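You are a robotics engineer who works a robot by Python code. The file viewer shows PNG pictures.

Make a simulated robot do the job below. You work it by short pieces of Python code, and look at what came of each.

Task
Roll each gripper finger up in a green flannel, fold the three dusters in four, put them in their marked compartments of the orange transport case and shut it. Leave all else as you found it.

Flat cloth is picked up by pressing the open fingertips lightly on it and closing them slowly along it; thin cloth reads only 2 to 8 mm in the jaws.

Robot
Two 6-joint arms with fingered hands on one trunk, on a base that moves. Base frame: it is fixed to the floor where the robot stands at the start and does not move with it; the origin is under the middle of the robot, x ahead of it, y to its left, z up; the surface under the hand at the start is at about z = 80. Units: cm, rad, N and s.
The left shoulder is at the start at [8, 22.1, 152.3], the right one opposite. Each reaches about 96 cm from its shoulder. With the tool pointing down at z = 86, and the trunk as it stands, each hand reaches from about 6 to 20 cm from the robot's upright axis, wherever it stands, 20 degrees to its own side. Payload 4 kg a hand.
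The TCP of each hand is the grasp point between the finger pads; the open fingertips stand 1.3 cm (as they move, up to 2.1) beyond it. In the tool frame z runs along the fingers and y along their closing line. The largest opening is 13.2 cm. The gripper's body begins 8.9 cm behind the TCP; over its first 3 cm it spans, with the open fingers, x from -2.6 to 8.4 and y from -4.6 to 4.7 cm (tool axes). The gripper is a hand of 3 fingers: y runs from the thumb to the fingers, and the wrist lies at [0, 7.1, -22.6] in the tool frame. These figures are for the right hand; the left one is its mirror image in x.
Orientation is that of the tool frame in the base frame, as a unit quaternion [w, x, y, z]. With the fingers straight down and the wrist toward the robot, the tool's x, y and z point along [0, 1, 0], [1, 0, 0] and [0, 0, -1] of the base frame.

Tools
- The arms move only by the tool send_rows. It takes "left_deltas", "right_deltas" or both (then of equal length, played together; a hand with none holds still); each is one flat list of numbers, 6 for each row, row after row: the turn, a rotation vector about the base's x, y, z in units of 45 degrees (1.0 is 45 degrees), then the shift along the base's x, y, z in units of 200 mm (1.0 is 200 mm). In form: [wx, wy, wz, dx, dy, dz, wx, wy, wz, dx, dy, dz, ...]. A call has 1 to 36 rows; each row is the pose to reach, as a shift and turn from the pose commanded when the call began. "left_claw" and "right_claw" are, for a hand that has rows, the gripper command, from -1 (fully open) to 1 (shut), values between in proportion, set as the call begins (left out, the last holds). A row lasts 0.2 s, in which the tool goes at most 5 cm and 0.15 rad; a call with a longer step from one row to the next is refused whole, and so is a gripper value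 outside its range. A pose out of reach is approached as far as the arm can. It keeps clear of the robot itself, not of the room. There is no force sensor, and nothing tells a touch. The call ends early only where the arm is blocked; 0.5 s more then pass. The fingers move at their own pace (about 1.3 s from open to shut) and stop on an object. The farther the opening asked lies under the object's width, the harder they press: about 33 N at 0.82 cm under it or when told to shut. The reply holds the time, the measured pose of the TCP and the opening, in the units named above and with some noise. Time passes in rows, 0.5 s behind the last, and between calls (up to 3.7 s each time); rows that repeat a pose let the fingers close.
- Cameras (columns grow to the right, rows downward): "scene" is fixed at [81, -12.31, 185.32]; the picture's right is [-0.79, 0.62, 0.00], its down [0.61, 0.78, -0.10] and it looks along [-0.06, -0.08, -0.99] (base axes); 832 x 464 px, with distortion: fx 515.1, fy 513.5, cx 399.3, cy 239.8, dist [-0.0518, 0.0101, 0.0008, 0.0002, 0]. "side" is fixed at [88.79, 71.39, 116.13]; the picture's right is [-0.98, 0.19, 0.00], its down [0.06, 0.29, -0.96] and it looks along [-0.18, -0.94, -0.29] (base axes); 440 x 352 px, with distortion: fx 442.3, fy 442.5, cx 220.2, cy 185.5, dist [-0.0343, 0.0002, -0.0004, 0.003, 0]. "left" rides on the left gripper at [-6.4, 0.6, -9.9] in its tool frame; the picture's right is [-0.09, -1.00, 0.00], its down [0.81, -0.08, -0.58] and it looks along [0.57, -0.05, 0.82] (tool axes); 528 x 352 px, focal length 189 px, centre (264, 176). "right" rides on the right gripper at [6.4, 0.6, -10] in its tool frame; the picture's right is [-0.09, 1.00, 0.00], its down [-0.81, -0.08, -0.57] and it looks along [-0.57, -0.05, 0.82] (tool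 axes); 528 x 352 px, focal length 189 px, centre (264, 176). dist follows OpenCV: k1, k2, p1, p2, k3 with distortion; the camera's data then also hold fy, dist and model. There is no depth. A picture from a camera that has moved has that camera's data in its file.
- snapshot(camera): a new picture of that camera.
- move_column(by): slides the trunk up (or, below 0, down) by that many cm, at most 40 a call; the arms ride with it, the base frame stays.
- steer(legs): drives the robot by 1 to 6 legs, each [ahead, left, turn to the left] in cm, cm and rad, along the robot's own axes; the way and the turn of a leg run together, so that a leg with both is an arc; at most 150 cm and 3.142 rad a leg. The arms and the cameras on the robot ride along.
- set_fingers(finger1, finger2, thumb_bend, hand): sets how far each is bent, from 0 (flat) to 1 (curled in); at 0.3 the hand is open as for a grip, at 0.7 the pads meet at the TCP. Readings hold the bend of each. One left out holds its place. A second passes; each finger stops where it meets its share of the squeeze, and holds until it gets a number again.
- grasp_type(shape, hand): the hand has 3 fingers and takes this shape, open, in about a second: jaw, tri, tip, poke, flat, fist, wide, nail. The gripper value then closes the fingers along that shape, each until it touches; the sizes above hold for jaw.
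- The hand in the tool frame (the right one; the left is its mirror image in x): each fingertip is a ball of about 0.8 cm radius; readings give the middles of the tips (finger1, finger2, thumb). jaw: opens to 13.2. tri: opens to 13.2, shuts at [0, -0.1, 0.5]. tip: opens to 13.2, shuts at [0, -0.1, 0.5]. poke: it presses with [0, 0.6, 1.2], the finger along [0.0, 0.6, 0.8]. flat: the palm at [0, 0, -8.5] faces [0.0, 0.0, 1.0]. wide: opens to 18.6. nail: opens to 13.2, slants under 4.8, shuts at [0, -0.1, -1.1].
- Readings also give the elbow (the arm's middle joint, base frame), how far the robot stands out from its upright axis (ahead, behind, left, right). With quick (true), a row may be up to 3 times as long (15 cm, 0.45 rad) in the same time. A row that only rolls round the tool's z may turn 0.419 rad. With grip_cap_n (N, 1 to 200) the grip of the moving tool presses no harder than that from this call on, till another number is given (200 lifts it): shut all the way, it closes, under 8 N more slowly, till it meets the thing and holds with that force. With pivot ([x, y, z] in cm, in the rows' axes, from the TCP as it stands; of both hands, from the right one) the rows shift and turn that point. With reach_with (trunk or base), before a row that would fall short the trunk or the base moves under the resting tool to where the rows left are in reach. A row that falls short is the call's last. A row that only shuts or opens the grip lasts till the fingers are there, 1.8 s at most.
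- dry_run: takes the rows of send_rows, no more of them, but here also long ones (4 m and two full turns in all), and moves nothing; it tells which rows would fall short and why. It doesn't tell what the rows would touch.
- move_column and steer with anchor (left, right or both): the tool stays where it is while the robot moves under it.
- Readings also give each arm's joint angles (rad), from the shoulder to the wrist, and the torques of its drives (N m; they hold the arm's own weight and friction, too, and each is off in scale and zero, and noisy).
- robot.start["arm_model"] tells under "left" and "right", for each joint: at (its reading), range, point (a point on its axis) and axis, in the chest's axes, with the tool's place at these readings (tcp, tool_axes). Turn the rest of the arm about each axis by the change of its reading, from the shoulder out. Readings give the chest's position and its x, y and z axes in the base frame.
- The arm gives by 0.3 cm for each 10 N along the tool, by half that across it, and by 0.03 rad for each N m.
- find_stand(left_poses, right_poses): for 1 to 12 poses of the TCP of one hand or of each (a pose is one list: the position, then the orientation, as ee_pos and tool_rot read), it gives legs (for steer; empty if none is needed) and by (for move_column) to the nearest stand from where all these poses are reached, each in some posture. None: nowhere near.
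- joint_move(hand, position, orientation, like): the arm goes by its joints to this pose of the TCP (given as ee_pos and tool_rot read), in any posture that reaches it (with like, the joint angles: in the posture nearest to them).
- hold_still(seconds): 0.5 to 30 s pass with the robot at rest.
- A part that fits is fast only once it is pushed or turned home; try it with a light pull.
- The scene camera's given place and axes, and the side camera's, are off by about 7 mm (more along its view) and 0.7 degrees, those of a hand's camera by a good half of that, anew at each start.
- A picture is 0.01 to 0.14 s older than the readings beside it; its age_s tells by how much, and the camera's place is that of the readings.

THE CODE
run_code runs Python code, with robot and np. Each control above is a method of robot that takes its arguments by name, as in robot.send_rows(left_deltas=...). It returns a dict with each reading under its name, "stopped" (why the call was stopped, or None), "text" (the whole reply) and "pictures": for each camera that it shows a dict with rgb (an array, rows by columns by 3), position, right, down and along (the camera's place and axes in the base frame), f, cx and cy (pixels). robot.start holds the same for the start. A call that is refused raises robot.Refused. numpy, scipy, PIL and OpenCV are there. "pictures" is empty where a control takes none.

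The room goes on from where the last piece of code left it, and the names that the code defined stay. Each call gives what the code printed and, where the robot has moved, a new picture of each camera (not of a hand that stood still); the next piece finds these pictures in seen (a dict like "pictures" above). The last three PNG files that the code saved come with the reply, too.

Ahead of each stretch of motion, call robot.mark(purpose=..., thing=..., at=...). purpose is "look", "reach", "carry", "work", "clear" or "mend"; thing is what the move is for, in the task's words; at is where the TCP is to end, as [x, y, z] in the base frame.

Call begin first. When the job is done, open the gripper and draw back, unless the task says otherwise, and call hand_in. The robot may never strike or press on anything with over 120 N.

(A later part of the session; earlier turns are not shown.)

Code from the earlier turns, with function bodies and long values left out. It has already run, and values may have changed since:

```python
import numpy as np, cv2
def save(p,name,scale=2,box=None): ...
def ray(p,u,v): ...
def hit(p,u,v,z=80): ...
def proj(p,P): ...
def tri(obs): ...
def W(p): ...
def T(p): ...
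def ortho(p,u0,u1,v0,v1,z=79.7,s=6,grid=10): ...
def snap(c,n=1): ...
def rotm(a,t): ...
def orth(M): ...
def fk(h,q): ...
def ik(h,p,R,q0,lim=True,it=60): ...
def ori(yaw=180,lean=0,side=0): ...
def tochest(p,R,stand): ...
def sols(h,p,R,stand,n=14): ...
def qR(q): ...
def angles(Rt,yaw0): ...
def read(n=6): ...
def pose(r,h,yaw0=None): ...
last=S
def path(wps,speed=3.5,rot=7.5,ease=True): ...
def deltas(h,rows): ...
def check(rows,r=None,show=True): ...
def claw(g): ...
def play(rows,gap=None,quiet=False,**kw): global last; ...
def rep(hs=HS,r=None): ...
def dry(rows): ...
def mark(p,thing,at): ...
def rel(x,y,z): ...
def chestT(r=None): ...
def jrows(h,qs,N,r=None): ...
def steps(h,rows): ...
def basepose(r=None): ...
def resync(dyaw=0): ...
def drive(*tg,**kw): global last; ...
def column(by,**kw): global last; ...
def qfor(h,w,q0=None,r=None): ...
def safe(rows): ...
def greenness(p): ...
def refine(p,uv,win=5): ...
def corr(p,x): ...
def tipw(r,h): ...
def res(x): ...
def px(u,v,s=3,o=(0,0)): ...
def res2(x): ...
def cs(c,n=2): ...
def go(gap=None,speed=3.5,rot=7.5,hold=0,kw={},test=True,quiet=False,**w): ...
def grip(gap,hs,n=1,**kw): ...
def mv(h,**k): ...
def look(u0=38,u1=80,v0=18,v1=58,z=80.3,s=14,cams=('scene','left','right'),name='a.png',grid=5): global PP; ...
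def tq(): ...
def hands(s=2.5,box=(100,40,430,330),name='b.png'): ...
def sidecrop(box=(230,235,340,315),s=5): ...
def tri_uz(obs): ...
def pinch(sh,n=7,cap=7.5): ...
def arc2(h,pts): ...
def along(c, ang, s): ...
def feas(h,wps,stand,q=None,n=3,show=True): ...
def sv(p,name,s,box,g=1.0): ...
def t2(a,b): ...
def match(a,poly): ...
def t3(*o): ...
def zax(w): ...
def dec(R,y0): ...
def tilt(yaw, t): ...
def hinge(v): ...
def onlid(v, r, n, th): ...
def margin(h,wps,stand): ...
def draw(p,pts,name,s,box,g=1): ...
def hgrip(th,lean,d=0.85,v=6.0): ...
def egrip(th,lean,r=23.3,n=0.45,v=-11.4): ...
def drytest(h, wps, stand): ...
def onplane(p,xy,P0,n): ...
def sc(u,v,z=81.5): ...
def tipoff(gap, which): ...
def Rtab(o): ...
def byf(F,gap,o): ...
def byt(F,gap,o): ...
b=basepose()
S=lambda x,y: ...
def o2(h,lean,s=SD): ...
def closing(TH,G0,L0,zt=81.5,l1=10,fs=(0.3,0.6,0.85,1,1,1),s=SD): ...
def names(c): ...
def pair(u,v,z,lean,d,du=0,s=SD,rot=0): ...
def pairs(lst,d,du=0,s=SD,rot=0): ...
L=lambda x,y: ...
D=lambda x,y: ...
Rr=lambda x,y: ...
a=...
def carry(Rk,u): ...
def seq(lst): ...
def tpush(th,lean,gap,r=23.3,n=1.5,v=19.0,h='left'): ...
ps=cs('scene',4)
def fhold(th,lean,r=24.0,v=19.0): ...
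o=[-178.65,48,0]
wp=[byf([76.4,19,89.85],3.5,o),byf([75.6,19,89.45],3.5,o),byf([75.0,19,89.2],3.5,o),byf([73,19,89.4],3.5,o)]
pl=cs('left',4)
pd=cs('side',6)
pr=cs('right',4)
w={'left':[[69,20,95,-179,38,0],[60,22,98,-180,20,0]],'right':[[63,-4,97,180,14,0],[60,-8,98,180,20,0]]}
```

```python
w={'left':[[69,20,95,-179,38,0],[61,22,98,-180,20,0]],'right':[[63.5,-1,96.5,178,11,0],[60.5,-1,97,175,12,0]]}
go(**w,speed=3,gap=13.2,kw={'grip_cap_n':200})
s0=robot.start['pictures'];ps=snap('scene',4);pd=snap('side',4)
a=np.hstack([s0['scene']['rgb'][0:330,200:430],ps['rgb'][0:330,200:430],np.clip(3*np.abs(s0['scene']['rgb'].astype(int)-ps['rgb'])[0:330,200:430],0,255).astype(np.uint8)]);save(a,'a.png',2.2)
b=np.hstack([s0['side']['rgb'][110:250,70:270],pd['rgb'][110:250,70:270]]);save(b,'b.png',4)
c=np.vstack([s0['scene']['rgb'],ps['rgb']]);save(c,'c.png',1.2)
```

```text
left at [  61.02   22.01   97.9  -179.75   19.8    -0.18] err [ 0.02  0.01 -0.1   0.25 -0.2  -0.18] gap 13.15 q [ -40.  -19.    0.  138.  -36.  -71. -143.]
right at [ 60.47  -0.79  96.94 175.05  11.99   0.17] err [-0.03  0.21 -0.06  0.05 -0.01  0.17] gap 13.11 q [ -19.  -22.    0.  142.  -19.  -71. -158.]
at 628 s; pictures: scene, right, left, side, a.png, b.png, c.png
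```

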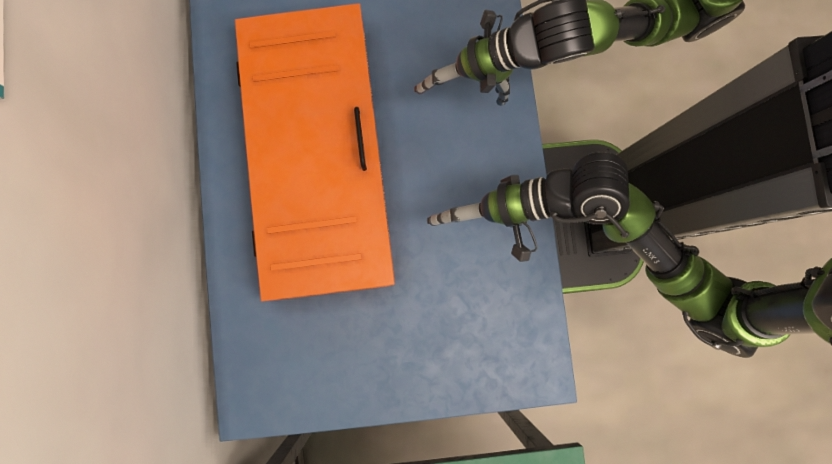

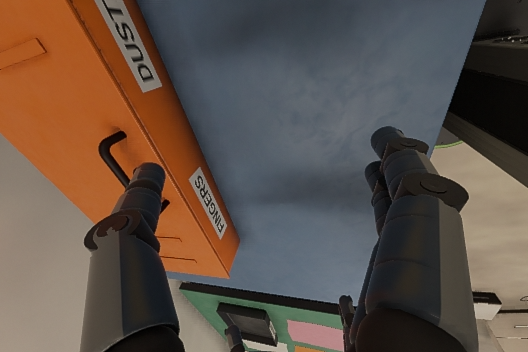

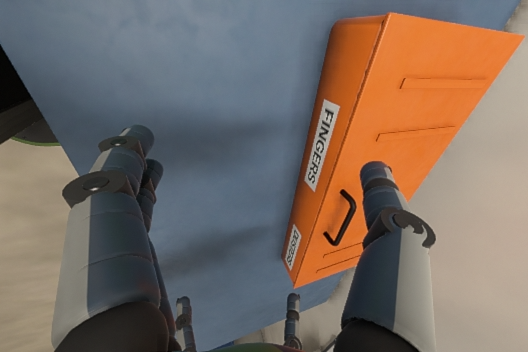

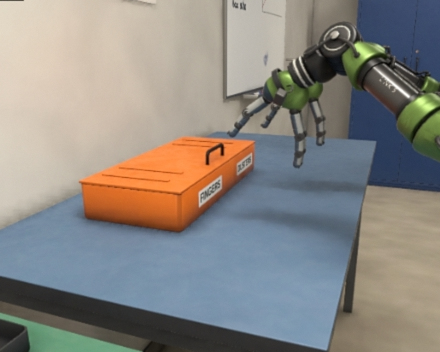

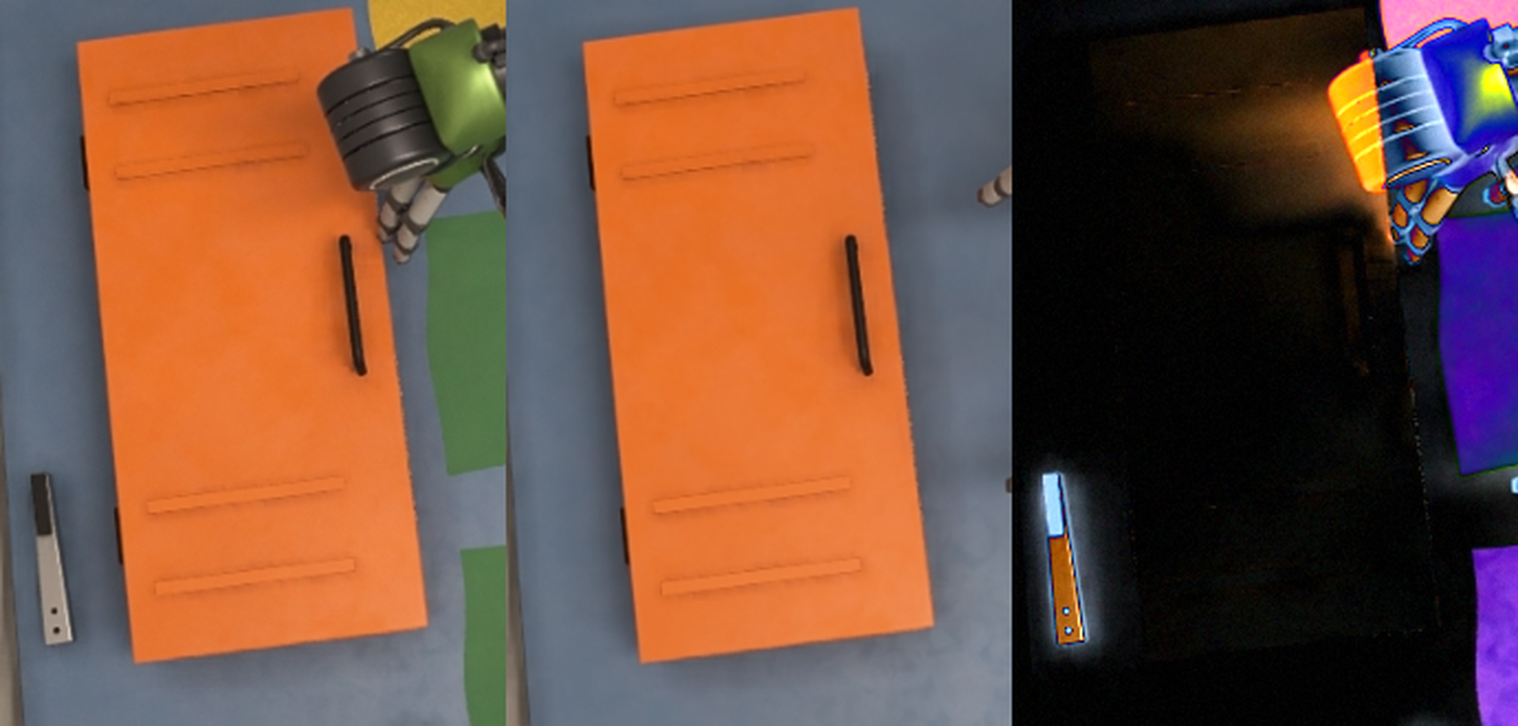

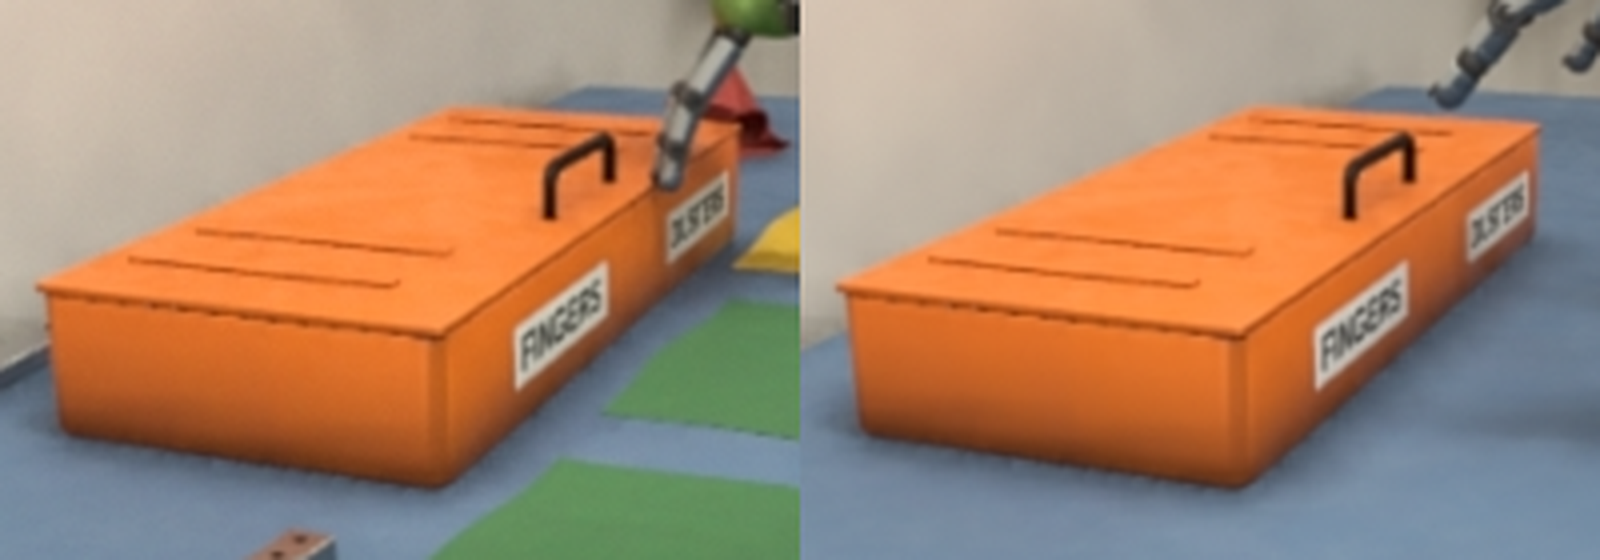

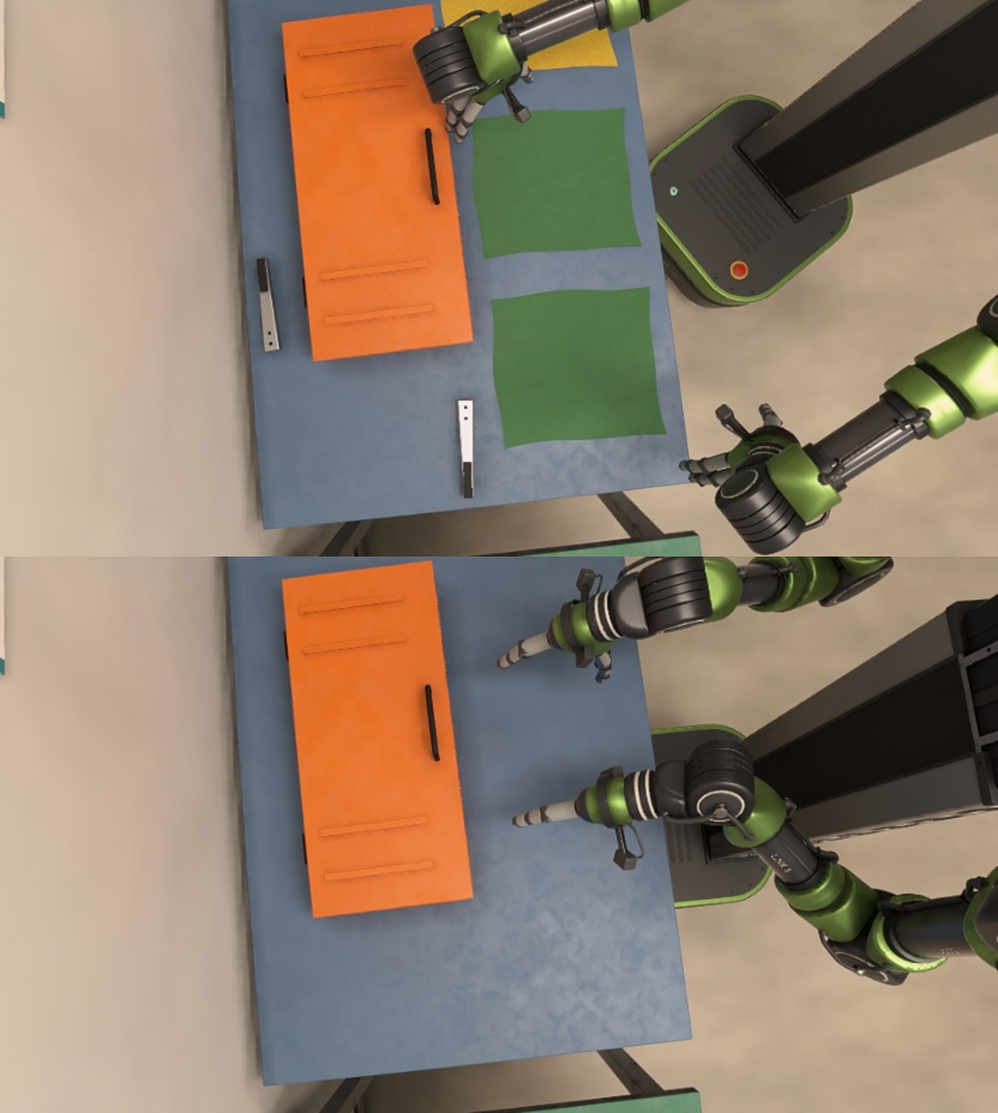

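Request:
hand_in()

```text
Handed in.
```

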